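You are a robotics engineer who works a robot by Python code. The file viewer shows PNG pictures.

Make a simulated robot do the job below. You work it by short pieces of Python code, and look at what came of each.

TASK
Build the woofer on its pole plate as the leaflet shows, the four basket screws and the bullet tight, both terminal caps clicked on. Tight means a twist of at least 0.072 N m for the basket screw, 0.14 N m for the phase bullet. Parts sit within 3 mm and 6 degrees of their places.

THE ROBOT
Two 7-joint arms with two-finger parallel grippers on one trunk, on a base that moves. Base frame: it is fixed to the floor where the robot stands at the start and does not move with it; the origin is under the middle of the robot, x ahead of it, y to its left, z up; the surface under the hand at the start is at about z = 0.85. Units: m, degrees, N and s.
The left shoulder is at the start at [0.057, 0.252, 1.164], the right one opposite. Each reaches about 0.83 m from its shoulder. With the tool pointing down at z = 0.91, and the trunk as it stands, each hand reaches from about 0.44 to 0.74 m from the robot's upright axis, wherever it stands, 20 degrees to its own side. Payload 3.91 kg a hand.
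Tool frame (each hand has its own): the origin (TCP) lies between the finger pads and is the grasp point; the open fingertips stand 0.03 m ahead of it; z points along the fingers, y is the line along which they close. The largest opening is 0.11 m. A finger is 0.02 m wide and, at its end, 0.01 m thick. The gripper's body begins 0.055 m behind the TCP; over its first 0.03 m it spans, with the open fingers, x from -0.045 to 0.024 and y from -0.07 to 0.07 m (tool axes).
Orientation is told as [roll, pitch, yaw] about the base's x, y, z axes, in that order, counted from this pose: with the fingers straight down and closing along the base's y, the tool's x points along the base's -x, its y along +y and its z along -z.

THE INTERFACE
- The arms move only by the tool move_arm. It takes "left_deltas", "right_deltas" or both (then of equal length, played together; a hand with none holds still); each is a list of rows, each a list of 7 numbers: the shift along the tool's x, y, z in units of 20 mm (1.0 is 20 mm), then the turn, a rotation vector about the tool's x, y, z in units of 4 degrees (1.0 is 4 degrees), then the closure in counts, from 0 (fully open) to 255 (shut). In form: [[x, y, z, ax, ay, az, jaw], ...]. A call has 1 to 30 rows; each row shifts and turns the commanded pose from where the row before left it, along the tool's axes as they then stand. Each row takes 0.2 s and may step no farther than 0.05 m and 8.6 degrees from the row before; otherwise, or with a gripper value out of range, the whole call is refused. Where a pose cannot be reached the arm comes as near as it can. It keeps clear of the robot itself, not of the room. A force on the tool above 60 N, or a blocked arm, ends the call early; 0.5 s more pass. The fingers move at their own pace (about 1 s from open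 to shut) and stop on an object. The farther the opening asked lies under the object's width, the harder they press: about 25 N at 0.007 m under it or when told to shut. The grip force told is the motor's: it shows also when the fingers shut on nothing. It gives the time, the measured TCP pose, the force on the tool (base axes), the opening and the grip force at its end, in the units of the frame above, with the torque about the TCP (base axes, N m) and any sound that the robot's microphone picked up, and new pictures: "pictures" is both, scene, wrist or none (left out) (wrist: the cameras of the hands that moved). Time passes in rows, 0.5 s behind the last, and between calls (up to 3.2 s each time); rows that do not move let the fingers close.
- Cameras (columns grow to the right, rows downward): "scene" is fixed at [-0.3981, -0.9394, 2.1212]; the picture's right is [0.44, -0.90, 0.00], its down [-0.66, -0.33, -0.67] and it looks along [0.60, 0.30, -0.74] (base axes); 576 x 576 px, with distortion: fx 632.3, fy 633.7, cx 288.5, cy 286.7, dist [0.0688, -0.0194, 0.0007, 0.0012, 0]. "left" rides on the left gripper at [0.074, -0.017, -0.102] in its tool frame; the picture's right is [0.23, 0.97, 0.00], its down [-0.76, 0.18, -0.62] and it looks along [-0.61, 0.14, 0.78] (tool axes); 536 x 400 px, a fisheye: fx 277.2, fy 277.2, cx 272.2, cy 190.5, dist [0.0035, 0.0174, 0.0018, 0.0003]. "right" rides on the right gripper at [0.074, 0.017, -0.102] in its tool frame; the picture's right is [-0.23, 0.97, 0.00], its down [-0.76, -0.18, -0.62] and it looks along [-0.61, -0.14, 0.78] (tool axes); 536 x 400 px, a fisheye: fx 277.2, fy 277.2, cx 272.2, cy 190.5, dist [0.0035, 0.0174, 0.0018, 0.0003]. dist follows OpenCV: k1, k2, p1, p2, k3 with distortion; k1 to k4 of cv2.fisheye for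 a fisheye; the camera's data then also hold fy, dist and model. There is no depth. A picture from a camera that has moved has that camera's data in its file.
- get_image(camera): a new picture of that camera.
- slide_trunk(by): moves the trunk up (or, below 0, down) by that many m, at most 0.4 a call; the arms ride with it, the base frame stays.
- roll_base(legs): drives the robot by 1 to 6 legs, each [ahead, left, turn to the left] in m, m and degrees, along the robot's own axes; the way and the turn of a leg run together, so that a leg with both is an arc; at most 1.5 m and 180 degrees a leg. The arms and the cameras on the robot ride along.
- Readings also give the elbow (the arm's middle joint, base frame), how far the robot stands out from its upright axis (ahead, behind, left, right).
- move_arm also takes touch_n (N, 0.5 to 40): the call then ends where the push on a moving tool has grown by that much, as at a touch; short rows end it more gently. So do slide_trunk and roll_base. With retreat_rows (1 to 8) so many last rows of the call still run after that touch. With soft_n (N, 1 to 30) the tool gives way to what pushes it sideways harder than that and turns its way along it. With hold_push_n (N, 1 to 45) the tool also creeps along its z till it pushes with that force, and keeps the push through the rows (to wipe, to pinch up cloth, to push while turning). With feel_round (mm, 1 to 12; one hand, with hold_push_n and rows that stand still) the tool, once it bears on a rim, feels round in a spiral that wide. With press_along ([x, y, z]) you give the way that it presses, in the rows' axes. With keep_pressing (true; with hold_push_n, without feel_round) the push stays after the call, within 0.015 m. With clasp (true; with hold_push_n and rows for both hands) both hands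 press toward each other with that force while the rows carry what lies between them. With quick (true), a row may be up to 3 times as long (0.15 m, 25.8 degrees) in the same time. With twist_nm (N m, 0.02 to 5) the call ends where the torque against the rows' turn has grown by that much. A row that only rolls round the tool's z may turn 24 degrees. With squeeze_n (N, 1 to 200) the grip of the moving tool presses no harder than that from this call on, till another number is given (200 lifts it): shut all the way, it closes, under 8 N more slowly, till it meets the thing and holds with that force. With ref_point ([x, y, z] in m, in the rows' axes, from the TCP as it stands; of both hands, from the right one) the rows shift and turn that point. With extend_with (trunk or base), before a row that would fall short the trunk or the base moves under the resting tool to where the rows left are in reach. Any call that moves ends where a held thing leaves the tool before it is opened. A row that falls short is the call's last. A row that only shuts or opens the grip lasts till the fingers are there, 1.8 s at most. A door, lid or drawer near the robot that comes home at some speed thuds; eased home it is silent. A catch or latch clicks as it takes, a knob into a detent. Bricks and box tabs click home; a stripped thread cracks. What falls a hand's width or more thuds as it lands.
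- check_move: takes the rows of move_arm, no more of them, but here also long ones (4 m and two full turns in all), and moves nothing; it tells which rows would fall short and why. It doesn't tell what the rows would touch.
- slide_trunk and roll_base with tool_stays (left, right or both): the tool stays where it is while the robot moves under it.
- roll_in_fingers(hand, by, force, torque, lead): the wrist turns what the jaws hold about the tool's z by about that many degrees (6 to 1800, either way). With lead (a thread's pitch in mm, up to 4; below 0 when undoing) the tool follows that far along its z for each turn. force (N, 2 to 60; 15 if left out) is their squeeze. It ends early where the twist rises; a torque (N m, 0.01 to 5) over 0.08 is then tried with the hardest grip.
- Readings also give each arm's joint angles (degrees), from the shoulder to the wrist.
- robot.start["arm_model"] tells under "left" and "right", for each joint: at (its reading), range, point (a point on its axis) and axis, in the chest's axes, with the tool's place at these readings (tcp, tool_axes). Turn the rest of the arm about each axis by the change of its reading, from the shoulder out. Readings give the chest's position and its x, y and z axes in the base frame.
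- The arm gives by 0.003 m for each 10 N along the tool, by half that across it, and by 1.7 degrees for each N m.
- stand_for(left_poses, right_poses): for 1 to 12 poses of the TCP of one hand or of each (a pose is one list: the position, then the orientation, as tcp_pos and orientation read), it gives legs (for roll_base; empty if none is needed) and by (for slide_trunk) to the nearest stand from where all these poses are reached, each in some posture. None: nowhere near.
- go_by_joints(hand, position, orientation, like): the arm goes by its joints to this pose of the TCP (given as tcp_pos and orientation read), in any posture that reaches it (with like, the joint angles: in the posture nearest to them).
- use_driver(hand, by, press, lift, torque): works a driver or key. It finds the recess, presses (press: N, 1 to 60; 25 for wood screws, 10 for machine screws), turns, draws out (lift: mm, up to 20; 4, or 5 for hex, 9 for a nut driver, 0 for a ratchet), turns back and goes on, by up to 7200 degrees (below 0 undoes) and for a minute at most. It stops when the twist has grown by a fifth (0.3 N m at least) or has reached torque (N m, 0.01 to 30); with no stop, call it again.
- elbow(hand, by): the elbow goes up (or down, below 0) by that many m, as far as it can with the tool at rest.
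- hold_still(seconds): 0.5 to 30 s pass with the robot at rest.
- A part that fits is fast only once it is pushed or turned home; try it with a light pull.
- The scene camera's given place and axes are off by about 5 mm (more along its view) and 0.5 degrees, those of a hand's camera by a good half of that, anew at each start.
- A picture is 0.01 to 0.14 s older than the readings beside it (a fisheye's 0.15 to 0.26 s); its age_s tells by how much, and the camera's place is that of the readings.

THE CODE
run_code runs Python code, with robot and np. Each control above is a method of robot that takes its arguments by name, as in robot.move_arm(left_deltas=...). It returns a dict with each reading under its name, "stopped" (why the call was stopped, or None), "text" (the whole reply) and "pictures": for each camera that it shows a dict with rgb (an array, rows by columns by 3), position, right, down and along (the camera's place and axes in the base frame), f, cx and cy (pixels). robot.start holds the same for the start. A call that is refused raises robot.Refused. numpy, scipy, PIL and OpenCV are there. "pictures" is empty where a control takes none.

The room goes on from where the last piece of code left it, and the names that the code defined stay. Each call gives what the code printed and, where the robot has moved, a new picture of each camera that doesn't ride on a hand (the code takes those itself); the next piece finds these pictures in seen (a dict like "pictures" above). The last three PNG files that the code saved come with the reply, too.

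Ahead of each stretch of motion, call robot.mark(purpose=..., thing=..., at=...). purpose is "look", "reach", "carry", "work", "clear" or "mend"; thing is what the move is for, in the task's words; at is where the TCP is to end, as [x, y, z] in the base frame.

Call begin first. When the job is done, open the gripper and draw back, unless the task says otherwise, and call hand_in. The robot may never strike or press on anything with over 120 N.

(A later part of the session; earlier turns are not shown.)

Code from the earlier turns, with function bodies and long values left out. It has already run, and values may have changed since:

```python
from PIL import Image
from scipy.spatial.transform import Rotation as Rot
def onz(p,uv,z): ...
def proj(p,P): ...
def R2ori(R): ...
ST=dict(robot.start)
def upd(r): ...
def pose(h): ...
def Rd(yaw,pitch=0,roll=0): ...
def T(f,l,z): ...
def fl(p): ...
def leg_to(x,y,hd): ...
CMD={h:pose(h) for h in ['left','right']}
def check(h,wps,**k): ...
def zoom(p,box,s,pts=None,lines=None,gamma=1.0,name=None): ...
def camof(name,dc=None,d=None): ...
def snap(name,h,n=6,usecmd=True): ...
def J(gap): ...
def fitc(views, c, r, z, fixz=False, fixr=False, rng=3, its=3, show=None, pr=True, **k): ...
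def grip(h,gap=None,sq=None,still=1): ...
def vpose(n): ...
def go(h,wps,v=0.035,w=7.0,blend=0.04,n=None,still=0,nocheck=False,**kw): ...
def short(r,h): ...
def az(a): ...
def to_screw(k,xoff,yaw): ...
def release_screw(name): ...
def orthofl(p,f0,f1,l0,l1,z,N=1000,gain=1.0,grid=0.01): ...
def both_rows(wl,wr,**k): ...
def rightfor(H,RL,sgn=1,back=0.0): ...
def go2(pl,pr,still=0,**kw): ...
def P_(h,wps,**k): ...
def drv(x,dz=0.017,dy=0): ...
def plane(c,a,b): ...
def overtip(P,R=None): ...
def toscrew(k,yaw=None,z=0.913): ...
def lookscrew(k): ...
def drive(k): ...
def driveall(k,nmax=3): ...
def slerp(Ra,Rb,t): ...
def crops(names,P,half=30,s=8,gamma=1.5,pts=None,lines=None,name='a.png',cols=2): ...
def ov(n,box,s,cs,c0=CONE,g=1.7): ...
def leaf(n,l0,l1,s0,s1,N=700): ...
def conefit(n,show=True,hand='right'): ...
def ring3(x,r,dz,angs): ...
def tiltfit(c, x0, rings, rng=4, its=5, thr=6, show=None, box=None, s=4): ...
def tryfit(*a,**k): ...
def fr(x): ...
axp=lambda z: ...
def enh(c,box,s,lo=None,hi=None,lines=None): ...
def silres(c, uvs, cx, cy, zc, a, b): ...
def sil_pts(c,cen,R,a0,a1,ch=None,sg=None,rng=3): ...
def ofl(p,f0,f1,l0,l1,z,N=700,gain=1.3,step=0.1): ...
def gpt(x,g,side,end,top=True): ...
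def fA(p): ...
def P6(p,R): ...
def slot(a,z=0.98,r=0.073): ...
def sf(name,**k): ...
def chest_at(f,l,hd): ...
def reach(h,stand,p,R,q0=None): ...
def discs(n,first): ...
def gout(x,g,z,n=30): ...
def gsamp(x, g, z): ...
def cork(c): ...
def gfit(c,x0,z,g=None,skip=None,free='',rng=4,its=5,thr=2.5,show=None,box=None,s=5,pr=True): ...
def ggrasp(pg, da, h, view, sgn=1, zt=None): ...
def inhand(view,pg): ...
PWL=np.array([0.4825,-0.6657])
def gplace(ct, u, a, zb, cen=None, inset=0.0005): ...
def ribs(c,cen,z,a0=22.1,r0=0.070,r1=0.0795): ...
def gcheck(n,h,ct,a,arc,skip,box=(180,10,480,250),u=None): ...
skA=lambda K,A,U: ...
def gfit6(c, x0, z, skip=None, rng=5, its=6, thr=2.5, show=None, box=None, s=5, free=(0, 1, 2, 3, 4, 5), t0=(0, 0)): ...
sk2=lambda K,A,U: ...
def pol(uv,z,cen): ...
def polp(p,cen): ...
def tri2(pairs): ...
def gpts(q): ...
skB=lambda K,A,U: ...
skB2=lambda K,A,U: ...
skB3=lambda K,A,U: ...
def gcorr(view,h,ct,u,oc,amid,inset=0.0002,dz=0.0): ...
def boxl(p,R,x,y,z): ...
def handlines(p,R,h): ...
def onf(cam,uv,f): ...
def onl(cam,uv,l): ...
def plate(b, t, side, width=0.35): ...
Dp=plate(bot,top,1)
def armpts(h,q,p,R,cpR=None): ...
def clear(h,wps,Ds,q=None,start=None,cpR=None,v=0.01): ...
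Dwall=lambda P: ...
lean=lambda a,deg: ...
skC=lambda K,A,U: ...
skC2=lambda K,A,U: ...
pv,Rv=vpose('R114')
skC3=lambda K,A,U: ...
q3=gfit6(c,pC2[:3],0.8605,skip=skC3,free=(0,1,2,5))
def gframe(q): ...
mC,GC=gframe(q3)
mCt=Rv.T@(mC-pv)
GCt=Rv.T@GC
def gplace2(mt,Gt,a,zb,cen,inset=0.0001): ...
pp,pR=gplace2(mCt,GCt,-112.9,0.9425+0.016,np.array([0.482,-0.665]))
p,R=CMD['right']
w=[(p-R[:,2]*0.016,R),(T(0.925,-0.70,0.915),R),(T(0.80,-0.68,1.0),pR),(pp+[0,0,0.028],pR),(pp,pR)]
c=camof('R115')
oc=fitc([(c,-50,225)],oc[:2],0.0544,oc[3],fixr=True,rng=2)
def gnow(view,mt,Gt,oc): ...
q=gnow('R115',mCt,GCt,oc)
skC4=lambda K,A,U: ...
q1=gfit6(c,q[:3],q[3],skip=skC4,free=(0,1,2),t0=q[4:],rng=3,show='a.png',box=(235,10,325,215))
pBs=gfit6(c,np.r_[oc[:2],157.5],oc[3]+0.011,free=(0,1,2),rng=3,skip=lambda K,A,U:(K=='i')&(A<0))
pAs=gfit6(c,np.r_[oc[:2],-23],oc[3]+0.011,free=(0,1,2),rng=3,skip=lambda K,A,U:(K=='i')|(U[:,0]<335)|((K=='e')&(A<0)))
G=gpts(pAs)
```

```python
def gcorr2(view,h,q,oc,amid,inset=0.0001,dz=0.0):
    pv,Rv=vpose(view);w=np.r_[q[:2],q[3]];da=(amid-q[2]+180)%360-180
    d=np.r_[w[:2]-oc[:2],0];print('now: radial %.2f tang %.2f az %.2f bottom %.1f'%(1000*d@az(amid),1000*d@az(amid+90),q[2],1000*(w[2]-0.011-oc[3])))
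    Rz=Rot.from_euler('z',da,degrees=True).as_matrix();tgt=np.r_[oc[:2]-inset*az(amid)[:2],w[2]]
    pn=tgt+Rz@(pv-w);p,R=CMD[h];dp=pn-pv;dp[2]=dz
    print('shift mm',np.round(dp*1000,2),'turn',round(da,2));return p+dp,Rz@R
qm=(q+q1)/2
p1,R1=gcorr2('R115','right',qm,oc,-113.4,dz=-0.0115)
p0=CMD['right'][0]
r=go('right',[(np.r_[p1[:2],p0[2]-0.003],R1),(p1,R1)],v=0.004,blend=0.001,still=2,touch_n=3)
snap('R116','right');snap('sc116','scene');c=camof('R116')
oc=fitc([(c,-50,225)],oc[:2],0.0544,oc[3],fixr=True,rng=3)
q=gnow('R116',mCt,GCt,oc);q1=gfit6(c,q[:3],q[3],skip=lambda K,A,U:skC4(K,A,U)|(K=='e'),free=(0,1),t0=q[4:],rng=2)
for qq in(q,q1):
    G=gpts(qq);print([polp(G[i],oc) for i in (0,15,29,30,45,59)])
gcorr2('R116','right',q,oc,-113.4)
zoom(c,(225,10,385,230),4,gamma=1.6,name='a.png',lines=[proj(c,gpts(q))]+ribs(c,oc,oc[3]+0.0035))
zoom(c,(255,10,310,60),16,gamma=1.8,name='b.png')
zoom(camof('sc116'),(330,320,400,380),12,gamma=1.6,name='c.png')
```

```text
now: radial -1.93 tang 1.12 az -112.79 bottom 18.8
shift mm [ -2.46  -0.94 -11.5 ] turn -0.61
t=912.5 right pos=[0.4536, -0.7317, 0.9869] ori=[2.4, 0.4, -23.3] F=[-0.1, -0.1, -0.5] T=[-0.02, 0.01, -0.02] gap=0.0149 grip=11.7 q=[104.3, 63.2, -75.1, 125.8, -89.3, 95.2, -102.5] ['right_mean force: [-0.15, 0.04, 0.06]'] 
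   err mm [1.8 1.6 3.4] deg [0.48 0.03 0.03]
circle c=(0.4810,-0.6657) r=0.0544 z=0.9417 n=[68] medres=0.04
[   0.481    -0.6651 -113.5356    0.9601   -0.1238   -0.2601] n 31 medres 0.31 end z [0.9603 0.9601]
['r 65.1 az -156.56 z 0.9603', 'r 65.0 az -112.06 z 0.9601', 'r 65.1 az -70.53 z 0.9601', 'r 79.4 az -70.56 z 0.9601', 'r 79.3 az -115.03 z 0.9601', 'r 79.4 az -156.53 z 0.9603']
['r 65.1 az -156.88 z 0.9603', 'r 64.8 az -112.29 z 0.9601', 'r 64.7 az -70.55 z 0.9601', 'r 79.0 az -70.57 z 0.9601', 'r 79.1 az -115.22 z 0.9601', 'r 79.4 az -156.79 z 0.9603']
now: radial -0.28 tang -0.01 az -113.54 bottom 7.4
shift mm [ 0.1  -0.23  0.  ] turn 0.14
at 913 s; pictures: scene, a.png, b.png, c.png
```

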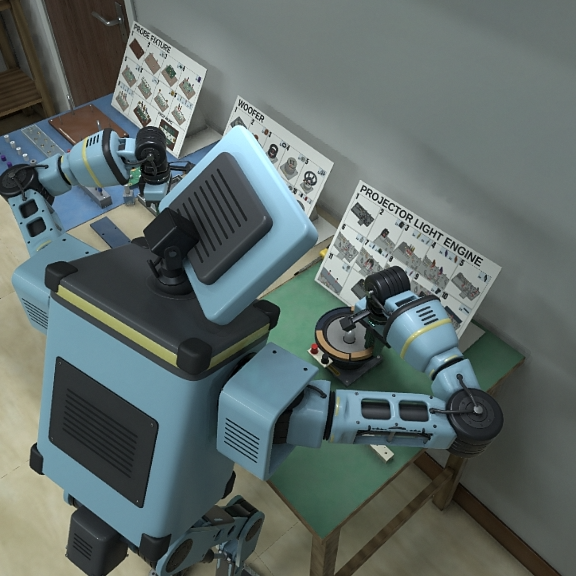

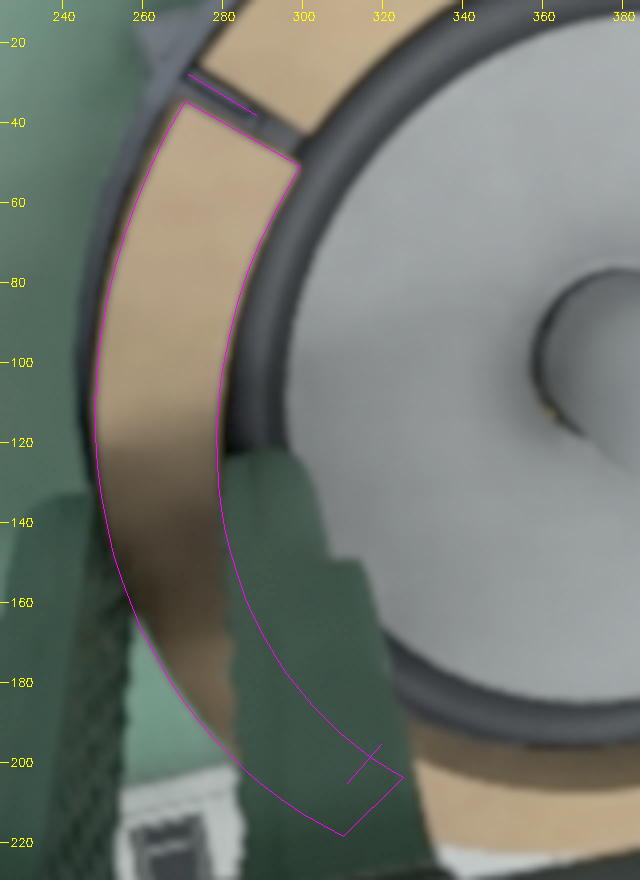

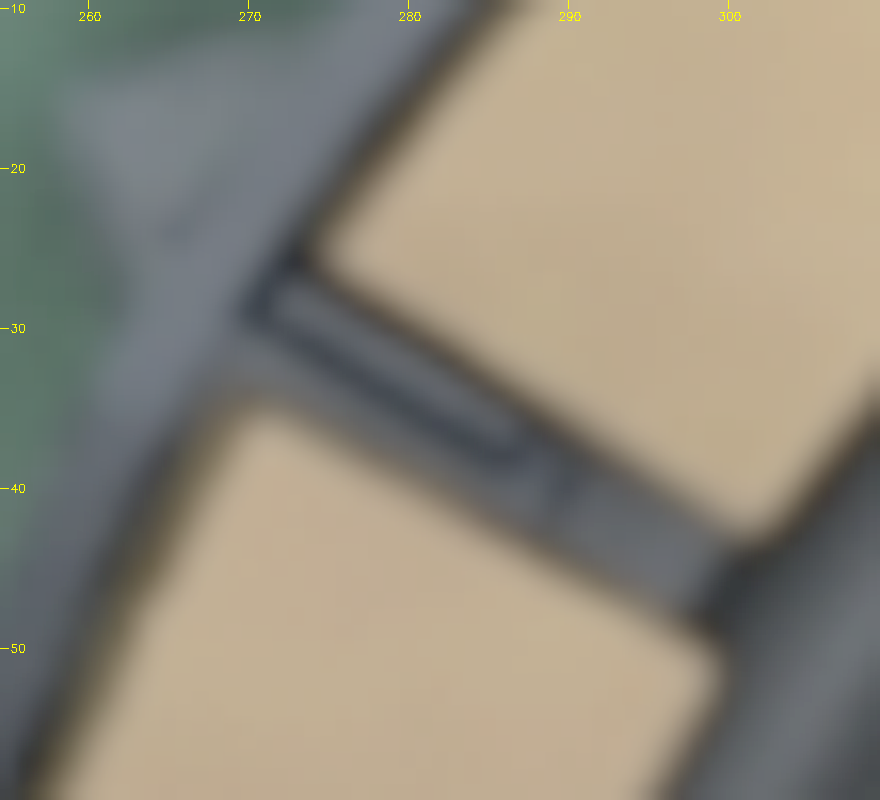

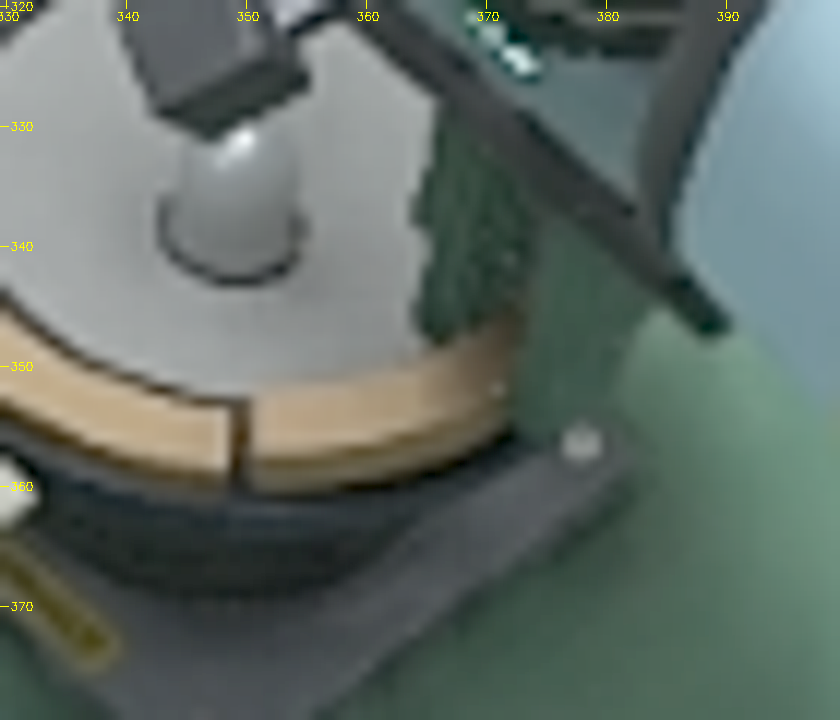

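```python
p1,R1=gcorr2('R116','right',q,oc,-113.3,inset=0.0002,dz=-0.001)
r=go('right',[(p1,R1),(p1-[0,0,0.0085],R1)],v=0.0015,blend=0.0003,touch_n=3)
def after(h,p1,R1,r):
    if r['stopped']: CMD[h]=(np.r_[p1[:2],CMD[h][0][2]],R1)
after('right',p1,R1,r);print(CMD['right'][0])
snap('R117','right');snap('sc117','scene');c=camof('R117')
oc=fitc([(c,-50,225)],oc[:2],0.0544,oc[3],fixr=True,rng=3)
q=gnow('R117',mCt,GCt,oc);gcorr2('R117','right',q,oc,-113.4)
zoom(c,(225,10,385,230),4,gamma=1.6,name='a.png',lines=[proj(c,gpts(q))])
zoom(c,(255,10,310,60),16,gamma=1.8,name='b.png')
zoom(camof('sc117'),(330,320,400,380),12,gamma=1.6,name='c.png')
```

```text
now: radial -0.28 tang -0.01 az -113.54 bottom 7.4
shift mm [ 0.26 -0.19 -1.  ] turn 0.24
t=914.4 right pos=[0.4529, -0.7317, 0.981] ori=[2.4, 0.4, -23.4] F=[-0.7, 0.0, -0.2] T=[0.01, -0.03, -0.03] gap=0.0145 grip=11.0 q=[103.4, 63.3, -75.4, 125.8, -90.3, 94.5, -102.7] ["stopped in row 7 (right hand): the force on the tool changed by as much as was asked; the commanded pose now lies on the row's line, as far along as the tool got"] 
   err mm [0.9 1.7 7. ] deg [ 0.48  0.03 -0.3 ]
[ 0.452  -0.7334  0.981 ]
circle c=(0.4809,-0.6659) r=0.0544 z=0.9433 n=[68] medres=0.05
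now: radial 0.06 tang 0.22 az -113.45 bottom 1.0
shift mm [-0.07  0.21  0.  ] turn 0.05
at 914 s; pictures: scene, a.png, b.png, c.png
```

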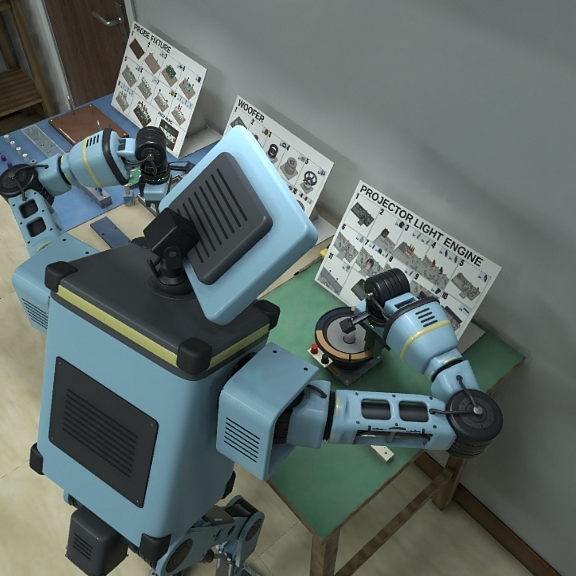

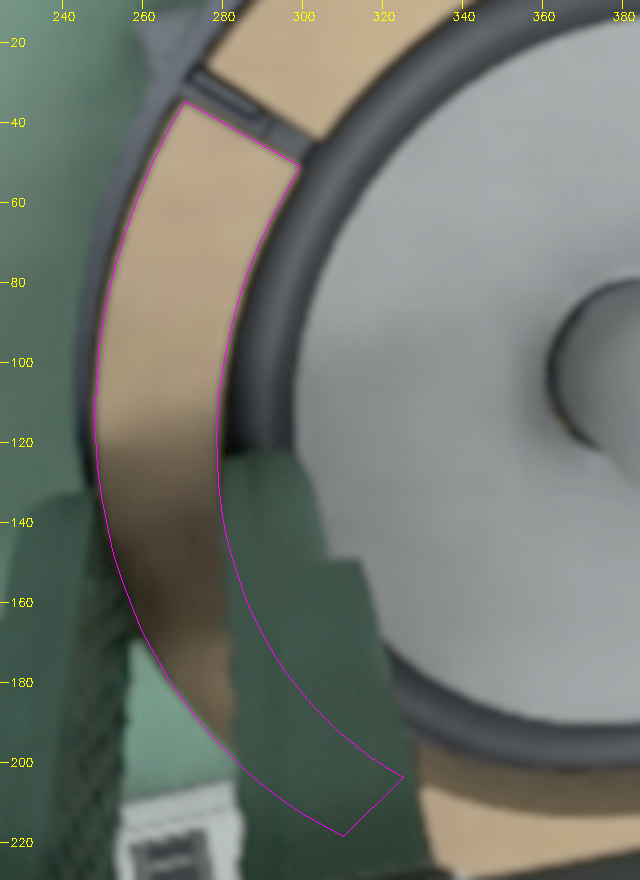

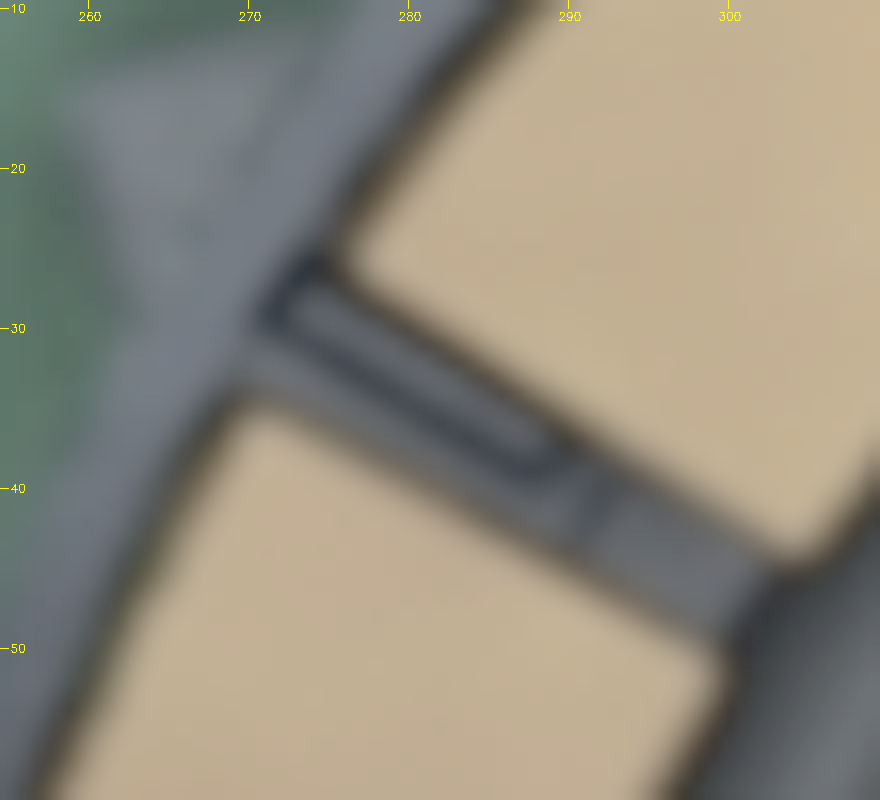

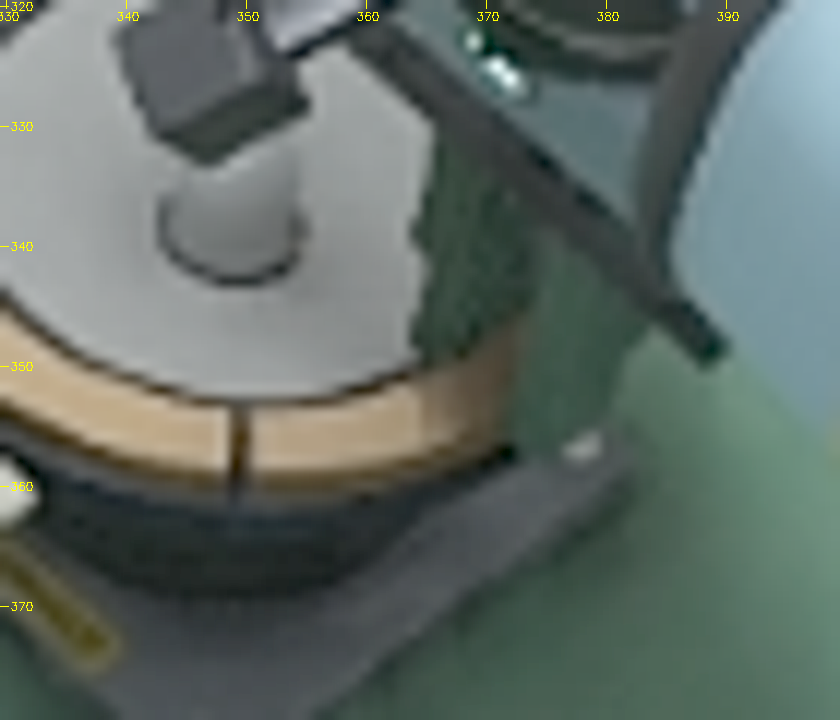

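```python
p,R=CMD['right'];parkR=T(0.70,-0.66,1.06)
robot.mark(purpose='clear',thing='gasket segment',at=[float(x) for x in parkR])
grip('right',0.0205,still=1)
snap('R118','right');c=camof('R118')
zoom(c,(225,10,385,230),4,gamma=1.6,name='a.png',lines=[proj(c,gpts(q))])
```

```text
t=915.5 right pos=[0.4527, -0.7319, 0.9811] ori=[2.4, 0.4, -23.4] F=[-0.6, 0.0, 0.9] T=[-0.01, 0.01, 0.0] gap=0.0204 grip=0.1 q=[103.4, 63.4, -75.4, 125.8, -90.3, 94.5, -102.7] ['right_mean force: [-0.19, 0.02, 0.14]']
at 916 s; pictures: scene, a.png
```

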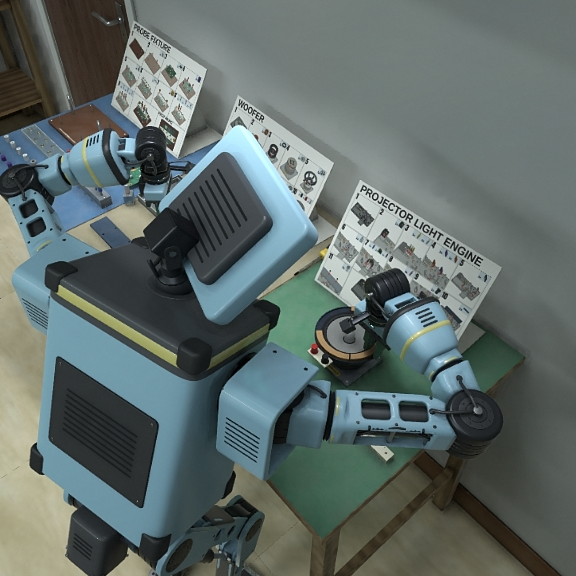

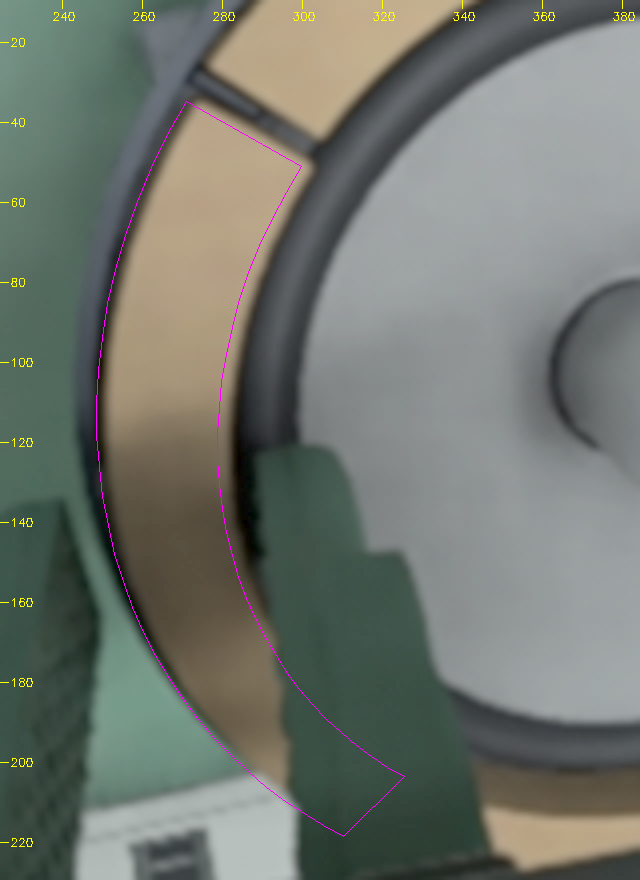

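```python
snap('sc118','scene')
oc=fitc([(c,-50,225)],oc[:2],0.0544,oc[3],fixr=True,rng=3)
skC5=lambda K,A,U:((K=='i')&(A>-8))|((K=='e')&(A>0))|(A>31)
for fr in[(0,1,2),(0,1,2,4),(0,1,2,3,4),(0,1,2,4,5)]:
    q1=gfit6(c,np.r_[oc[:2]+0.001*az(67)[:2],-114],oc[3]+0.011,skip=skC5,free=fr,rng=4,show='a.png',box=(235,10,325,215));G=gpts(q1);print([polp(G[i],oc) for i in (0,15,29,30,45,59)])
zoom(c,(255,10,310,60),16,gamma=1.8,name='b.png')
Image.fromarray(np.vstack([zoom(camof(n),(330,335,400,370),13,gamma=1.6) for n in('sc117','sc118')])).save('c.png')
```

```text
circle c=(0.4811,-0.6654) r=0.0544 z=0.9434 n=[68] medres=0.05
[   0.4821   -0.6654 -113.961     0.9544    0.        0.    ] n 61 medres 0.40 end z [0.9544 0.9544]
['r 64.3 az -156.49 z 0.9544', 'r 64.9 az -111.65 z 0.9544', 'r 65.6 az -70.23 z 0.9544', 'r 79.9 az -70.39 z 0.9544', 'r 79.1 az -114.77 z 0.9544', 'r 78.6 az -156.55 z 0.9544']
[   0.4821   -0.6655 -114.1511    0.9544   -1.7322    0.    ] n 61 medres 0.23 end z [0.9559 0.9529]
['r 64.4 az -156.55 z 0.9557', 'r 65.0 az -111.79 z 0.9543', 'r 65.7 az -70.47 z 0.9530', 'r 80.0 az -70.62 z 0.9527', 'r 79.2 az -114.92 z 0.9544', 'r 78.7 az -156.63 z 0.9560']
[   0.4809   -0.6645 -113.2259    0.9574   -2.3885    0.    ] n 61 medres 0.11 end z [0.9595 0.9554]
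['r 65.1 az -156.88 z 0.9593', 'r 64.5 az -112.22 z 0.9574', 'r 64.3 az -70.28 z 0.9556', 'r 78.6 az -70.30 z 0.9552', 'r 78.8 az -115.11 z 0.9575', 'r 79.4 az -156.73 z 0.9597']
[   0.4821   -0.6655 -114.1608    0.9544   -1.5483   -1.3709] n 61 medres 0.22 end z [0.9562 0.9535]
['r 64.4 az -156.57 z 0.9562', 'r 65.0 az -111.83 z 0.9545', 'r 65.7 az -70.49 z 0.9538', 'r 80.0 az -70.64 z 0.9533', 'r 79.2 az -114.95 z 0.9543', 'r 78.7 az -156.65 z 0.9562']
at 916 s; pictures: a.png, b.png, c.png
```

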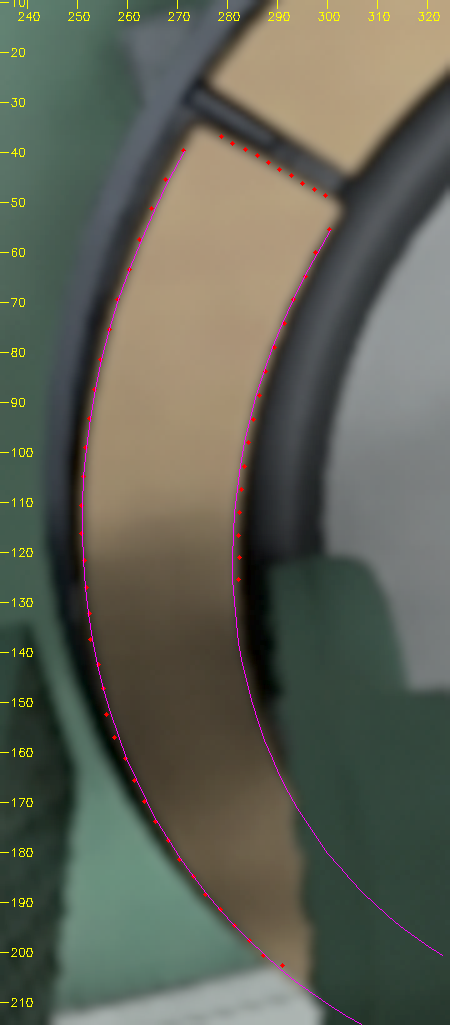

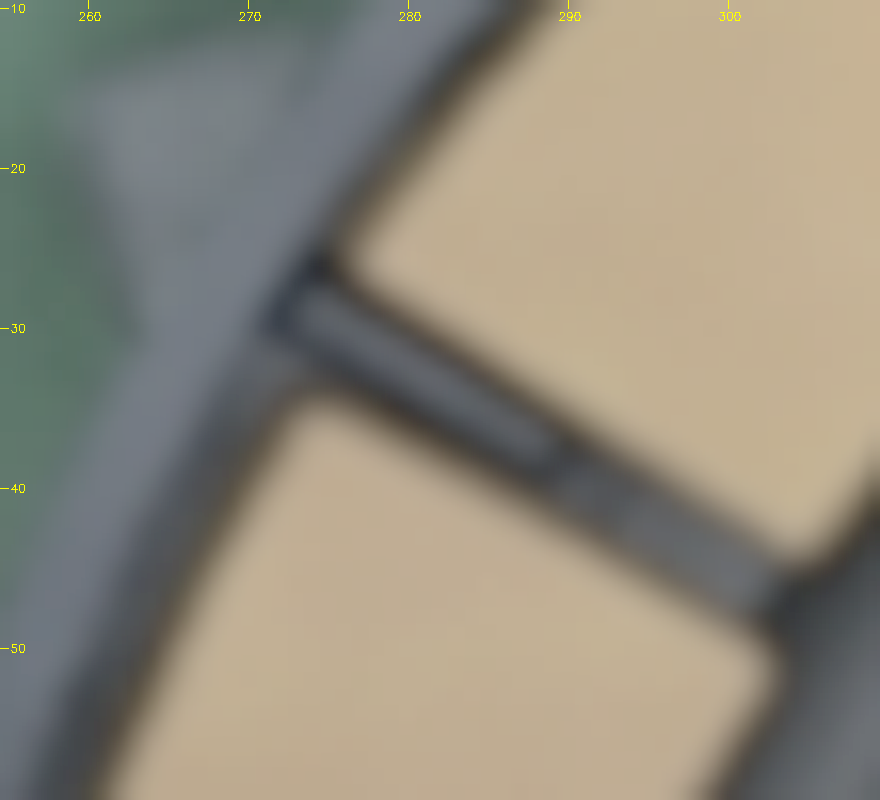

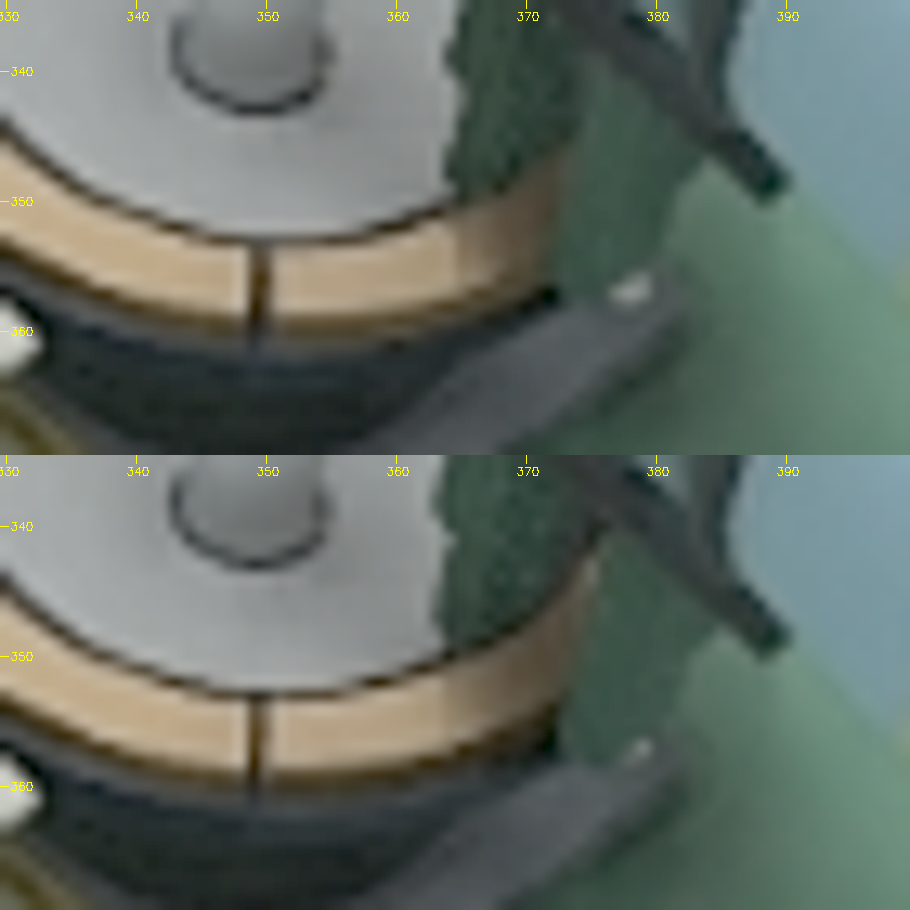

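```python
p,R=CMD['right']
w=[(p+[0,0,0.045],R,J(0.0205)),(parkR,Rd(-30),J(0.04))]
go('right',w,v=0.03,still=1)
snap('sc119','scene');snap('L119','left');snap('R119','right')
s=camof('sc119')
zoom(s,(295,290,395,380),9,gamma=1.5,name='a.png')
zoom(camof('L119'),(0,0,536,400),2,gamma=1.4,name='b.png')
zoom(camof('sc110'),(130,60,270,240),6,gamma=1.3,name='c.png')
```

```text
t=917.7 right pos=[0.3908, -0.8781, 1.0588] ori=[0.5, 0.3, -29.9] F=[-0.5, -0.4, 0.1] T=[-0.02, -0.01, 0.0] gap=0.0393 grip=0.1 q=[107.1, 86.3, -65.6, 122.2, -80.6, 104.5, -120.9]  
   err mm [-0.3  0.9 -1.2] deg [0.58 0.01 0.1 ]
at 918 s; pictures: scene, a.png, b.png, c.png
```

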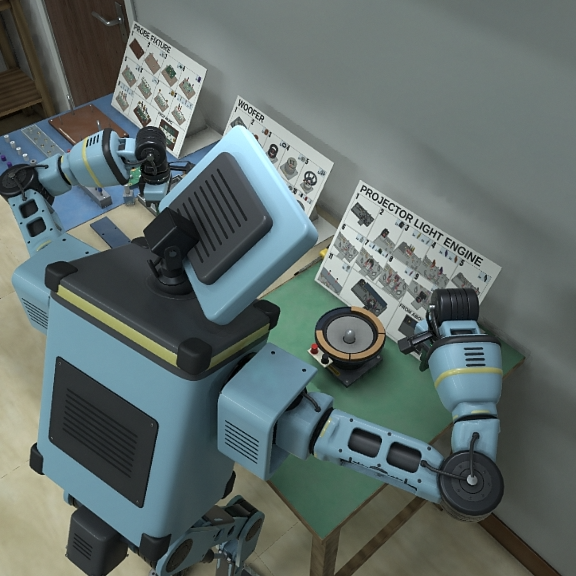

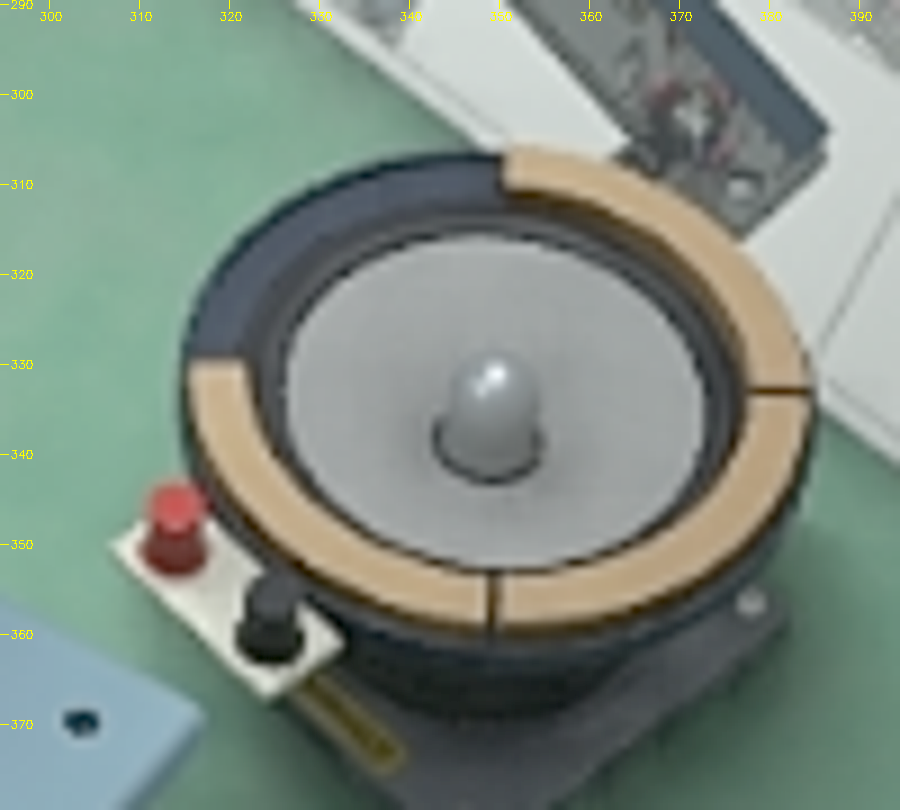

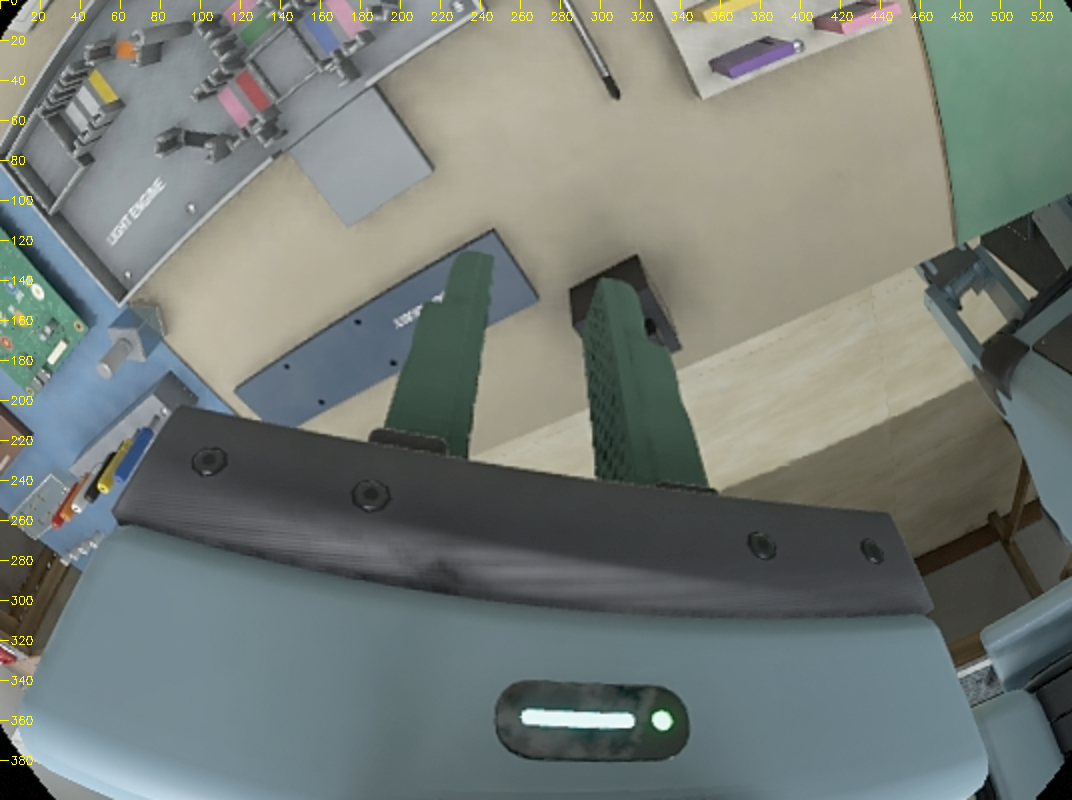

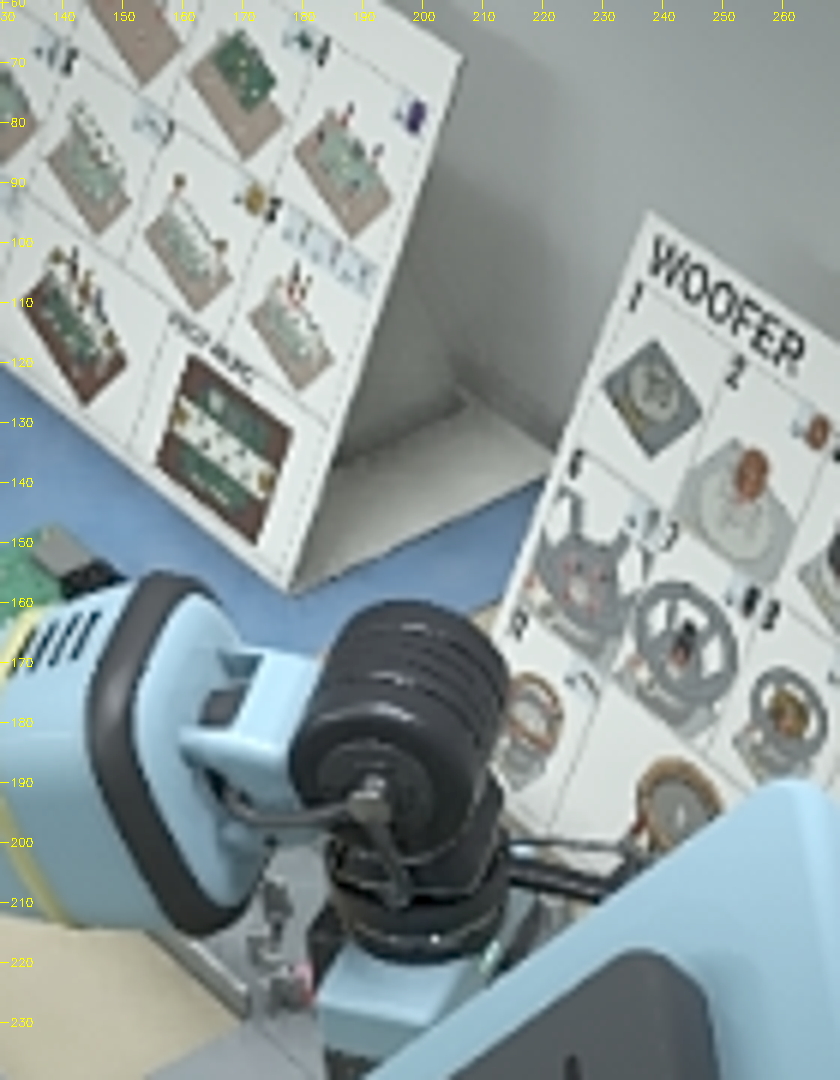

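```python
s=camof('sc103')
zoom(s,(160,140,250,215),11,gamma=1.4,name='a.png')
c=camof('L104')
zoom(c,(0,120,80,240),8,gamma=1.5,name='b.png')
for nm,uv in [('probe bot',(178.3,158.3)),('woofer bot',(204.5,185.5))]: print(nm,fl(onz(s,np.array(uv),0.8495)))
pb=onz(s,np.array([178.3,158.3]),0.8495)
for l in(0.33,0.343,0.355): print('woofer top',onl(s,(237.8,95),l))
for l in(0.49,0.505,0.52,0.535): print('probe top',onl(s,(206.5,69.3),l))
```

```text
probe bot [0.8447 0.5121]
woofer bot [0.8273 0.3412]
woofer top [0.972 0.33  1.114]
woofer top [0.981 0.343 1.105]
woofer top [0.99  0.355 1.096]
probe top [0.976 0.49  1.126]
probe top [0.986 0.505 1.116]
probe top [0.996 0.52  1.106]
probe top [1.006 0.535 1.096]
at 918 s; pictures: a.png, b.png
```

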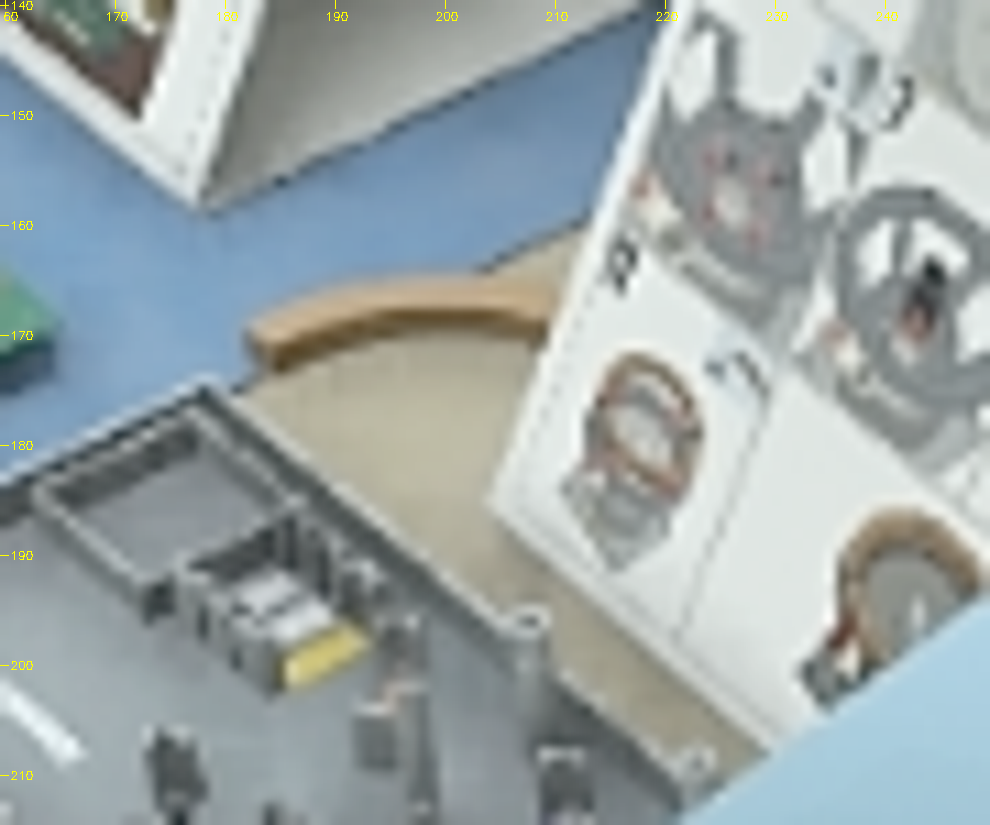

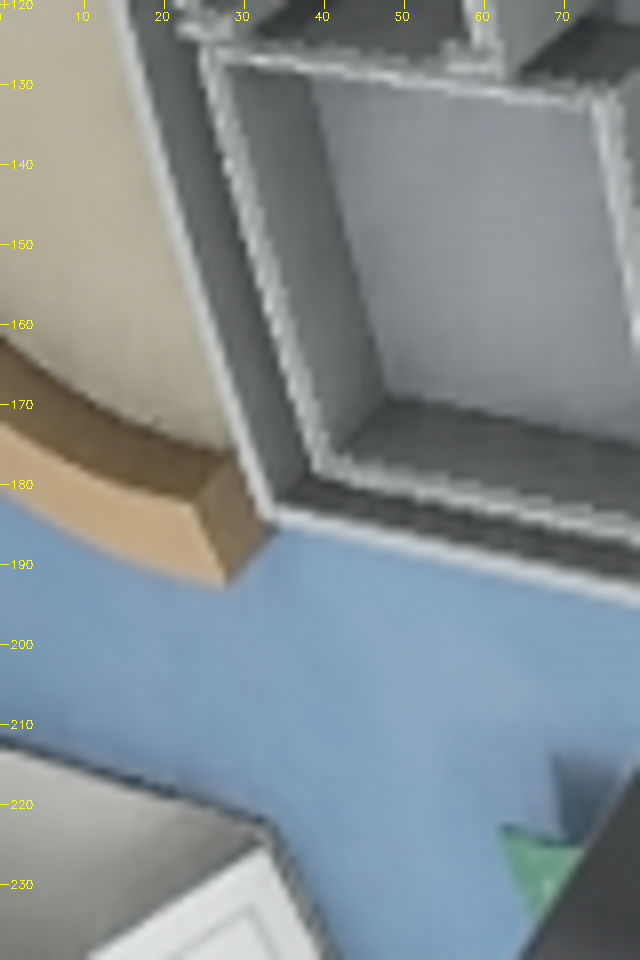

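```python
s=camof('sc103');c=camof('L104')
print('L104 end',fl(onz(c,np.array([23.8,181.8]),0.8605)),fl(onz(c,np.array([28.,192.3]),0.8605)),'probe corner',fl(onz(c,np.array([33.,224.]),0.852)))
print('scene end',fl(onz(s,np.array([184.2,171.3]),0.8605)),fl(onz(s,np.array([182.,169.3]),0.8605)))
pD=gfit(s,np.r_[T(0.817,0.365,0)[:2],23],0.8605,rng=2,skip=lambda K,A,U:U[:,0]>208,show='a.png',box=(175,155,220,185),s=18)
print(fl(np.r_[pD[:2],0]),pD[2]+22.7)
Dw=plate(T(0.822,0.343,0.8495),T(0.975,0.343,1.115),-1);Dq=plate(T(0.84,0.508,0.8495),T(0.99,0.505,1.115),1)
DS=dict(woof=Dw,probe=Dq,wall=Dwall)
for da in(12,18):
    a=pD[2]+da;pg=np.r_[pD[:2]+0.0721*az(a)[:2],0.886];Rg=Rd(a+90);ps=np.r_[PWL+0.0721*az(67.1+da)[:2],0.98];Rs=Rd(67.1+da+90)
    print(da,fl(pg),a+90)
    for st in[(0.24,-0.12,-35),(0.24,-0.12,-28),(0.24,-0.15,-30),(0.25,-0.16,-25),(0.25,-0.18,-30),(0.24,-0.12,-20)]:
        print('  ',st,reach('left',st,pg,Rg,q0=ST['left_joint angles']),reach('left',st,ps,Rs,q0=ST['left_joint angles']))
    cpR=chest_at(0.24,-0.12,-30);q0=reach('left',(0.24,-0.12,-30),pg+[0,0,0.15],Rg,q0=ST['left_joint angles'])[0]
    clear('left',[(pg,Rg)],DS,q=q0,start=(pg+[0,0,0.15],Rg),cpR=cpR)
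```

```text
L104 end [0.8158 0.4305] [0.8154 0.4448] probe corner [0.8431 0.5112]
scene end [0.8128 0.4297] [0.8134 0.4428]
gasket [ 0.8971  0.0201 30.4027  0.8605  0.0653  0.0796 42.85  ] n 72 ends 10 medres 0.21
[0.8199 0.3648] 53.102733638891266
12 [0.8502 0.4302] 132.40273363889128
   (0.24, -0.12, -35) ([98, 70, -82, 54, -90, 81, -29], 0.0) ([113, -12, -86, 64, -94, 94, 99], 0.0)
   (0.24, -0.12, -28) ([100, 56, -80, 44, -94, 83, -32], 0.0) ([113, -23, -86, 52, -94, 93, 92], 0.0)
   (0.24, -0.15, -30) ([100, 58, -80, 37, -93, 83, -39], 0.0) ([113, -13, -86, 65, -94, 93, 97], 0.0)
   (0.25, -0.16, -25) ([102, 48, -80, 27, -95, 83, -44], 0.0) ([113, -18, -86, 64, -93, 93, 95], 0.0)
   (0.25, -0.18, -30) ([101, 57, -80, 30, -92, 83, -45], 0.0) ([112, -7, -86, 76, -93, 94, 102], 0.0)
   (0.24, -0.12, -20) ([104, 35, -80, 20, -97, 83, -42], 0.0) ([114, -38, -87, 33, -93, 92, 80], 0.0)
   ('woof', 'body') 33 [0.85  0.43  0.886]
   ('probe', 'body') 25 [0.85  0.43  0.886]
   end q [ 98.  60. -78.  48. -95.  83. -31.] 0.0
18 [0.8432 0.433 ] 138.40273363889128
   (0.24, -0.12, -35) ([98, 72, -82, 56, -90, 80, -23], 0.0) ([113, -12, -86, 65, -94, 93, 107], 0.0)
   (0.24, -0.12, -28) ([100, 58, -81, 47, -94, 83, -25], 0.0) ([113, -23, -86, 53, -93, 93, 99], 0.0)
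   (0.24, -0.15, -30) ([100, 60, -81, 41, -92, 82, -32], 0.0) ([113, -13, -86, 67, -93, 93, 105], 0.0)
   (0.25, -0.16, -25) ([102, 51, -80, 32, -94, 83, -36], 0.0) ([113, -18, -86, 65, -93, 93, 103], 0.0)
   (0.25, -0.18, -30) ([100, 60, -81, 33, -91, 82, -38], 0.0) ([112, -7, -86, 77, -93, 94, 109], 0.0)
   (0.24, -0.12, -20) ([103, 39, -80, 28, -97, 84, -33], 0.0) ([114, -37, -87, 35, -93, 92, 88], 0.0)
   ('woof', 'body') 34 [0.843 0.433 0.886]
   ('probe', 'body') 24 [0.843 0.433 0.886]
   end q [ 98.  62. -78.  50. -94.  83. -24.] 0.0
at 918 s; pictures: a.png
```

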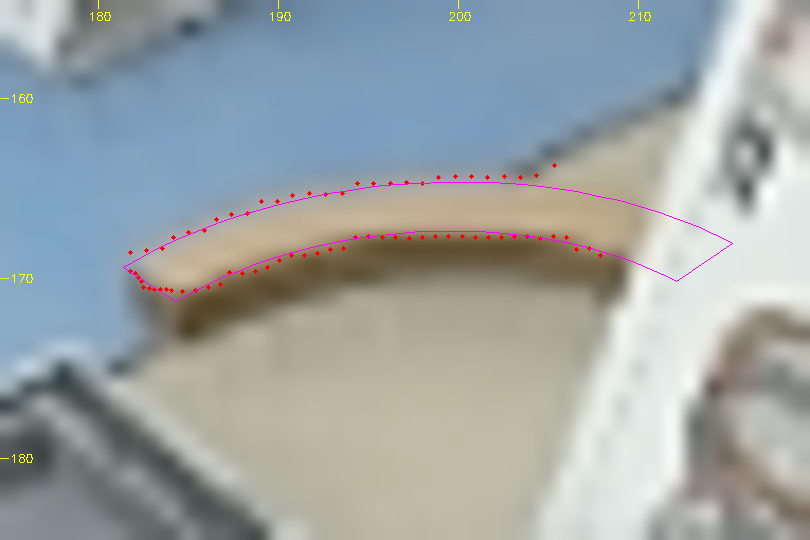

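```python
a=pD[2]+9;pgD=np.r_[pD[:2]+0.0721*az(a)[:2],0.886]
b=T(0.24,-0.14,0);leg=leg_to(b[0],b[1],-34);print(leg)
robot.mark(purpose='reach',thing='gasket segment',at=[float(x) for x in pgD])
h0=ST['robot x, y, heading'][2];old={h:(CMD[h][0]-pose(h)[0],CMD[h][1]) for h in CMD}
r=upd(robot.roll_base(legs=[leg]))
short(r,'left');short(r,'right');print(ST['robot x, y, heading'],fl(np.r_[ST['robot x, y, heading'][:2],0]),ST['chest position'])
Rz=Rot.from_euler('z',ST['robot x, y, heading'][2]-h0,degrees=True).as_matrix()
for h in('left','right'):
    CMD[h]=(pose(h)[0]+Rz@old[h][0],Rz@old[h][1]);print(h,fl(CMD[h][0]),CMD[h][0][2],R2ori(CMD[h][1]))
snap('L120','left');c=camof('L120')
zoom(c,(0,0,536,400),2,gamma=1.3,name='a.png')
```

```text
[0.009012857235154294, 0.19945709751493315, -26.2]
t=920.2 left pos=[0.7087, -0.1673, 1.0606] ori=[0.2, -0.1, 88.7] F=[-0.6, -0.3, -0.1] T=[0.0, 0.0, 0.03] gap=0.0272 grip=0.0 q=[114.1, 70.0, -73.0, 118.3, -81.8, 104.8, -7.9]  
t=920.2 right pos=[0.2303, -0.7811, 1.0577] ori=[0.3, 0.3, -56.2] F=[0.1, 1.3, 0.3] T=[0.04, -0.01, -0.03] gap=0.0393 grip=0.1 q=[107.1, 86.2, -65.7, 122.2, -80.7, 104.6, -120.8]  
[0.1691, -0.2258, -34.0] [ 0.2431 -0.1431] [0.2032, -0.2473, 1.1685]
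left [0.72   0.1196] 1.0596 [ 0.   0.  88.9]
right [ 0.5141 -0.6326] 1.0589000000000002 [  0.    0.  -56.2]
at 920 s; pictures: scene, a.png
```

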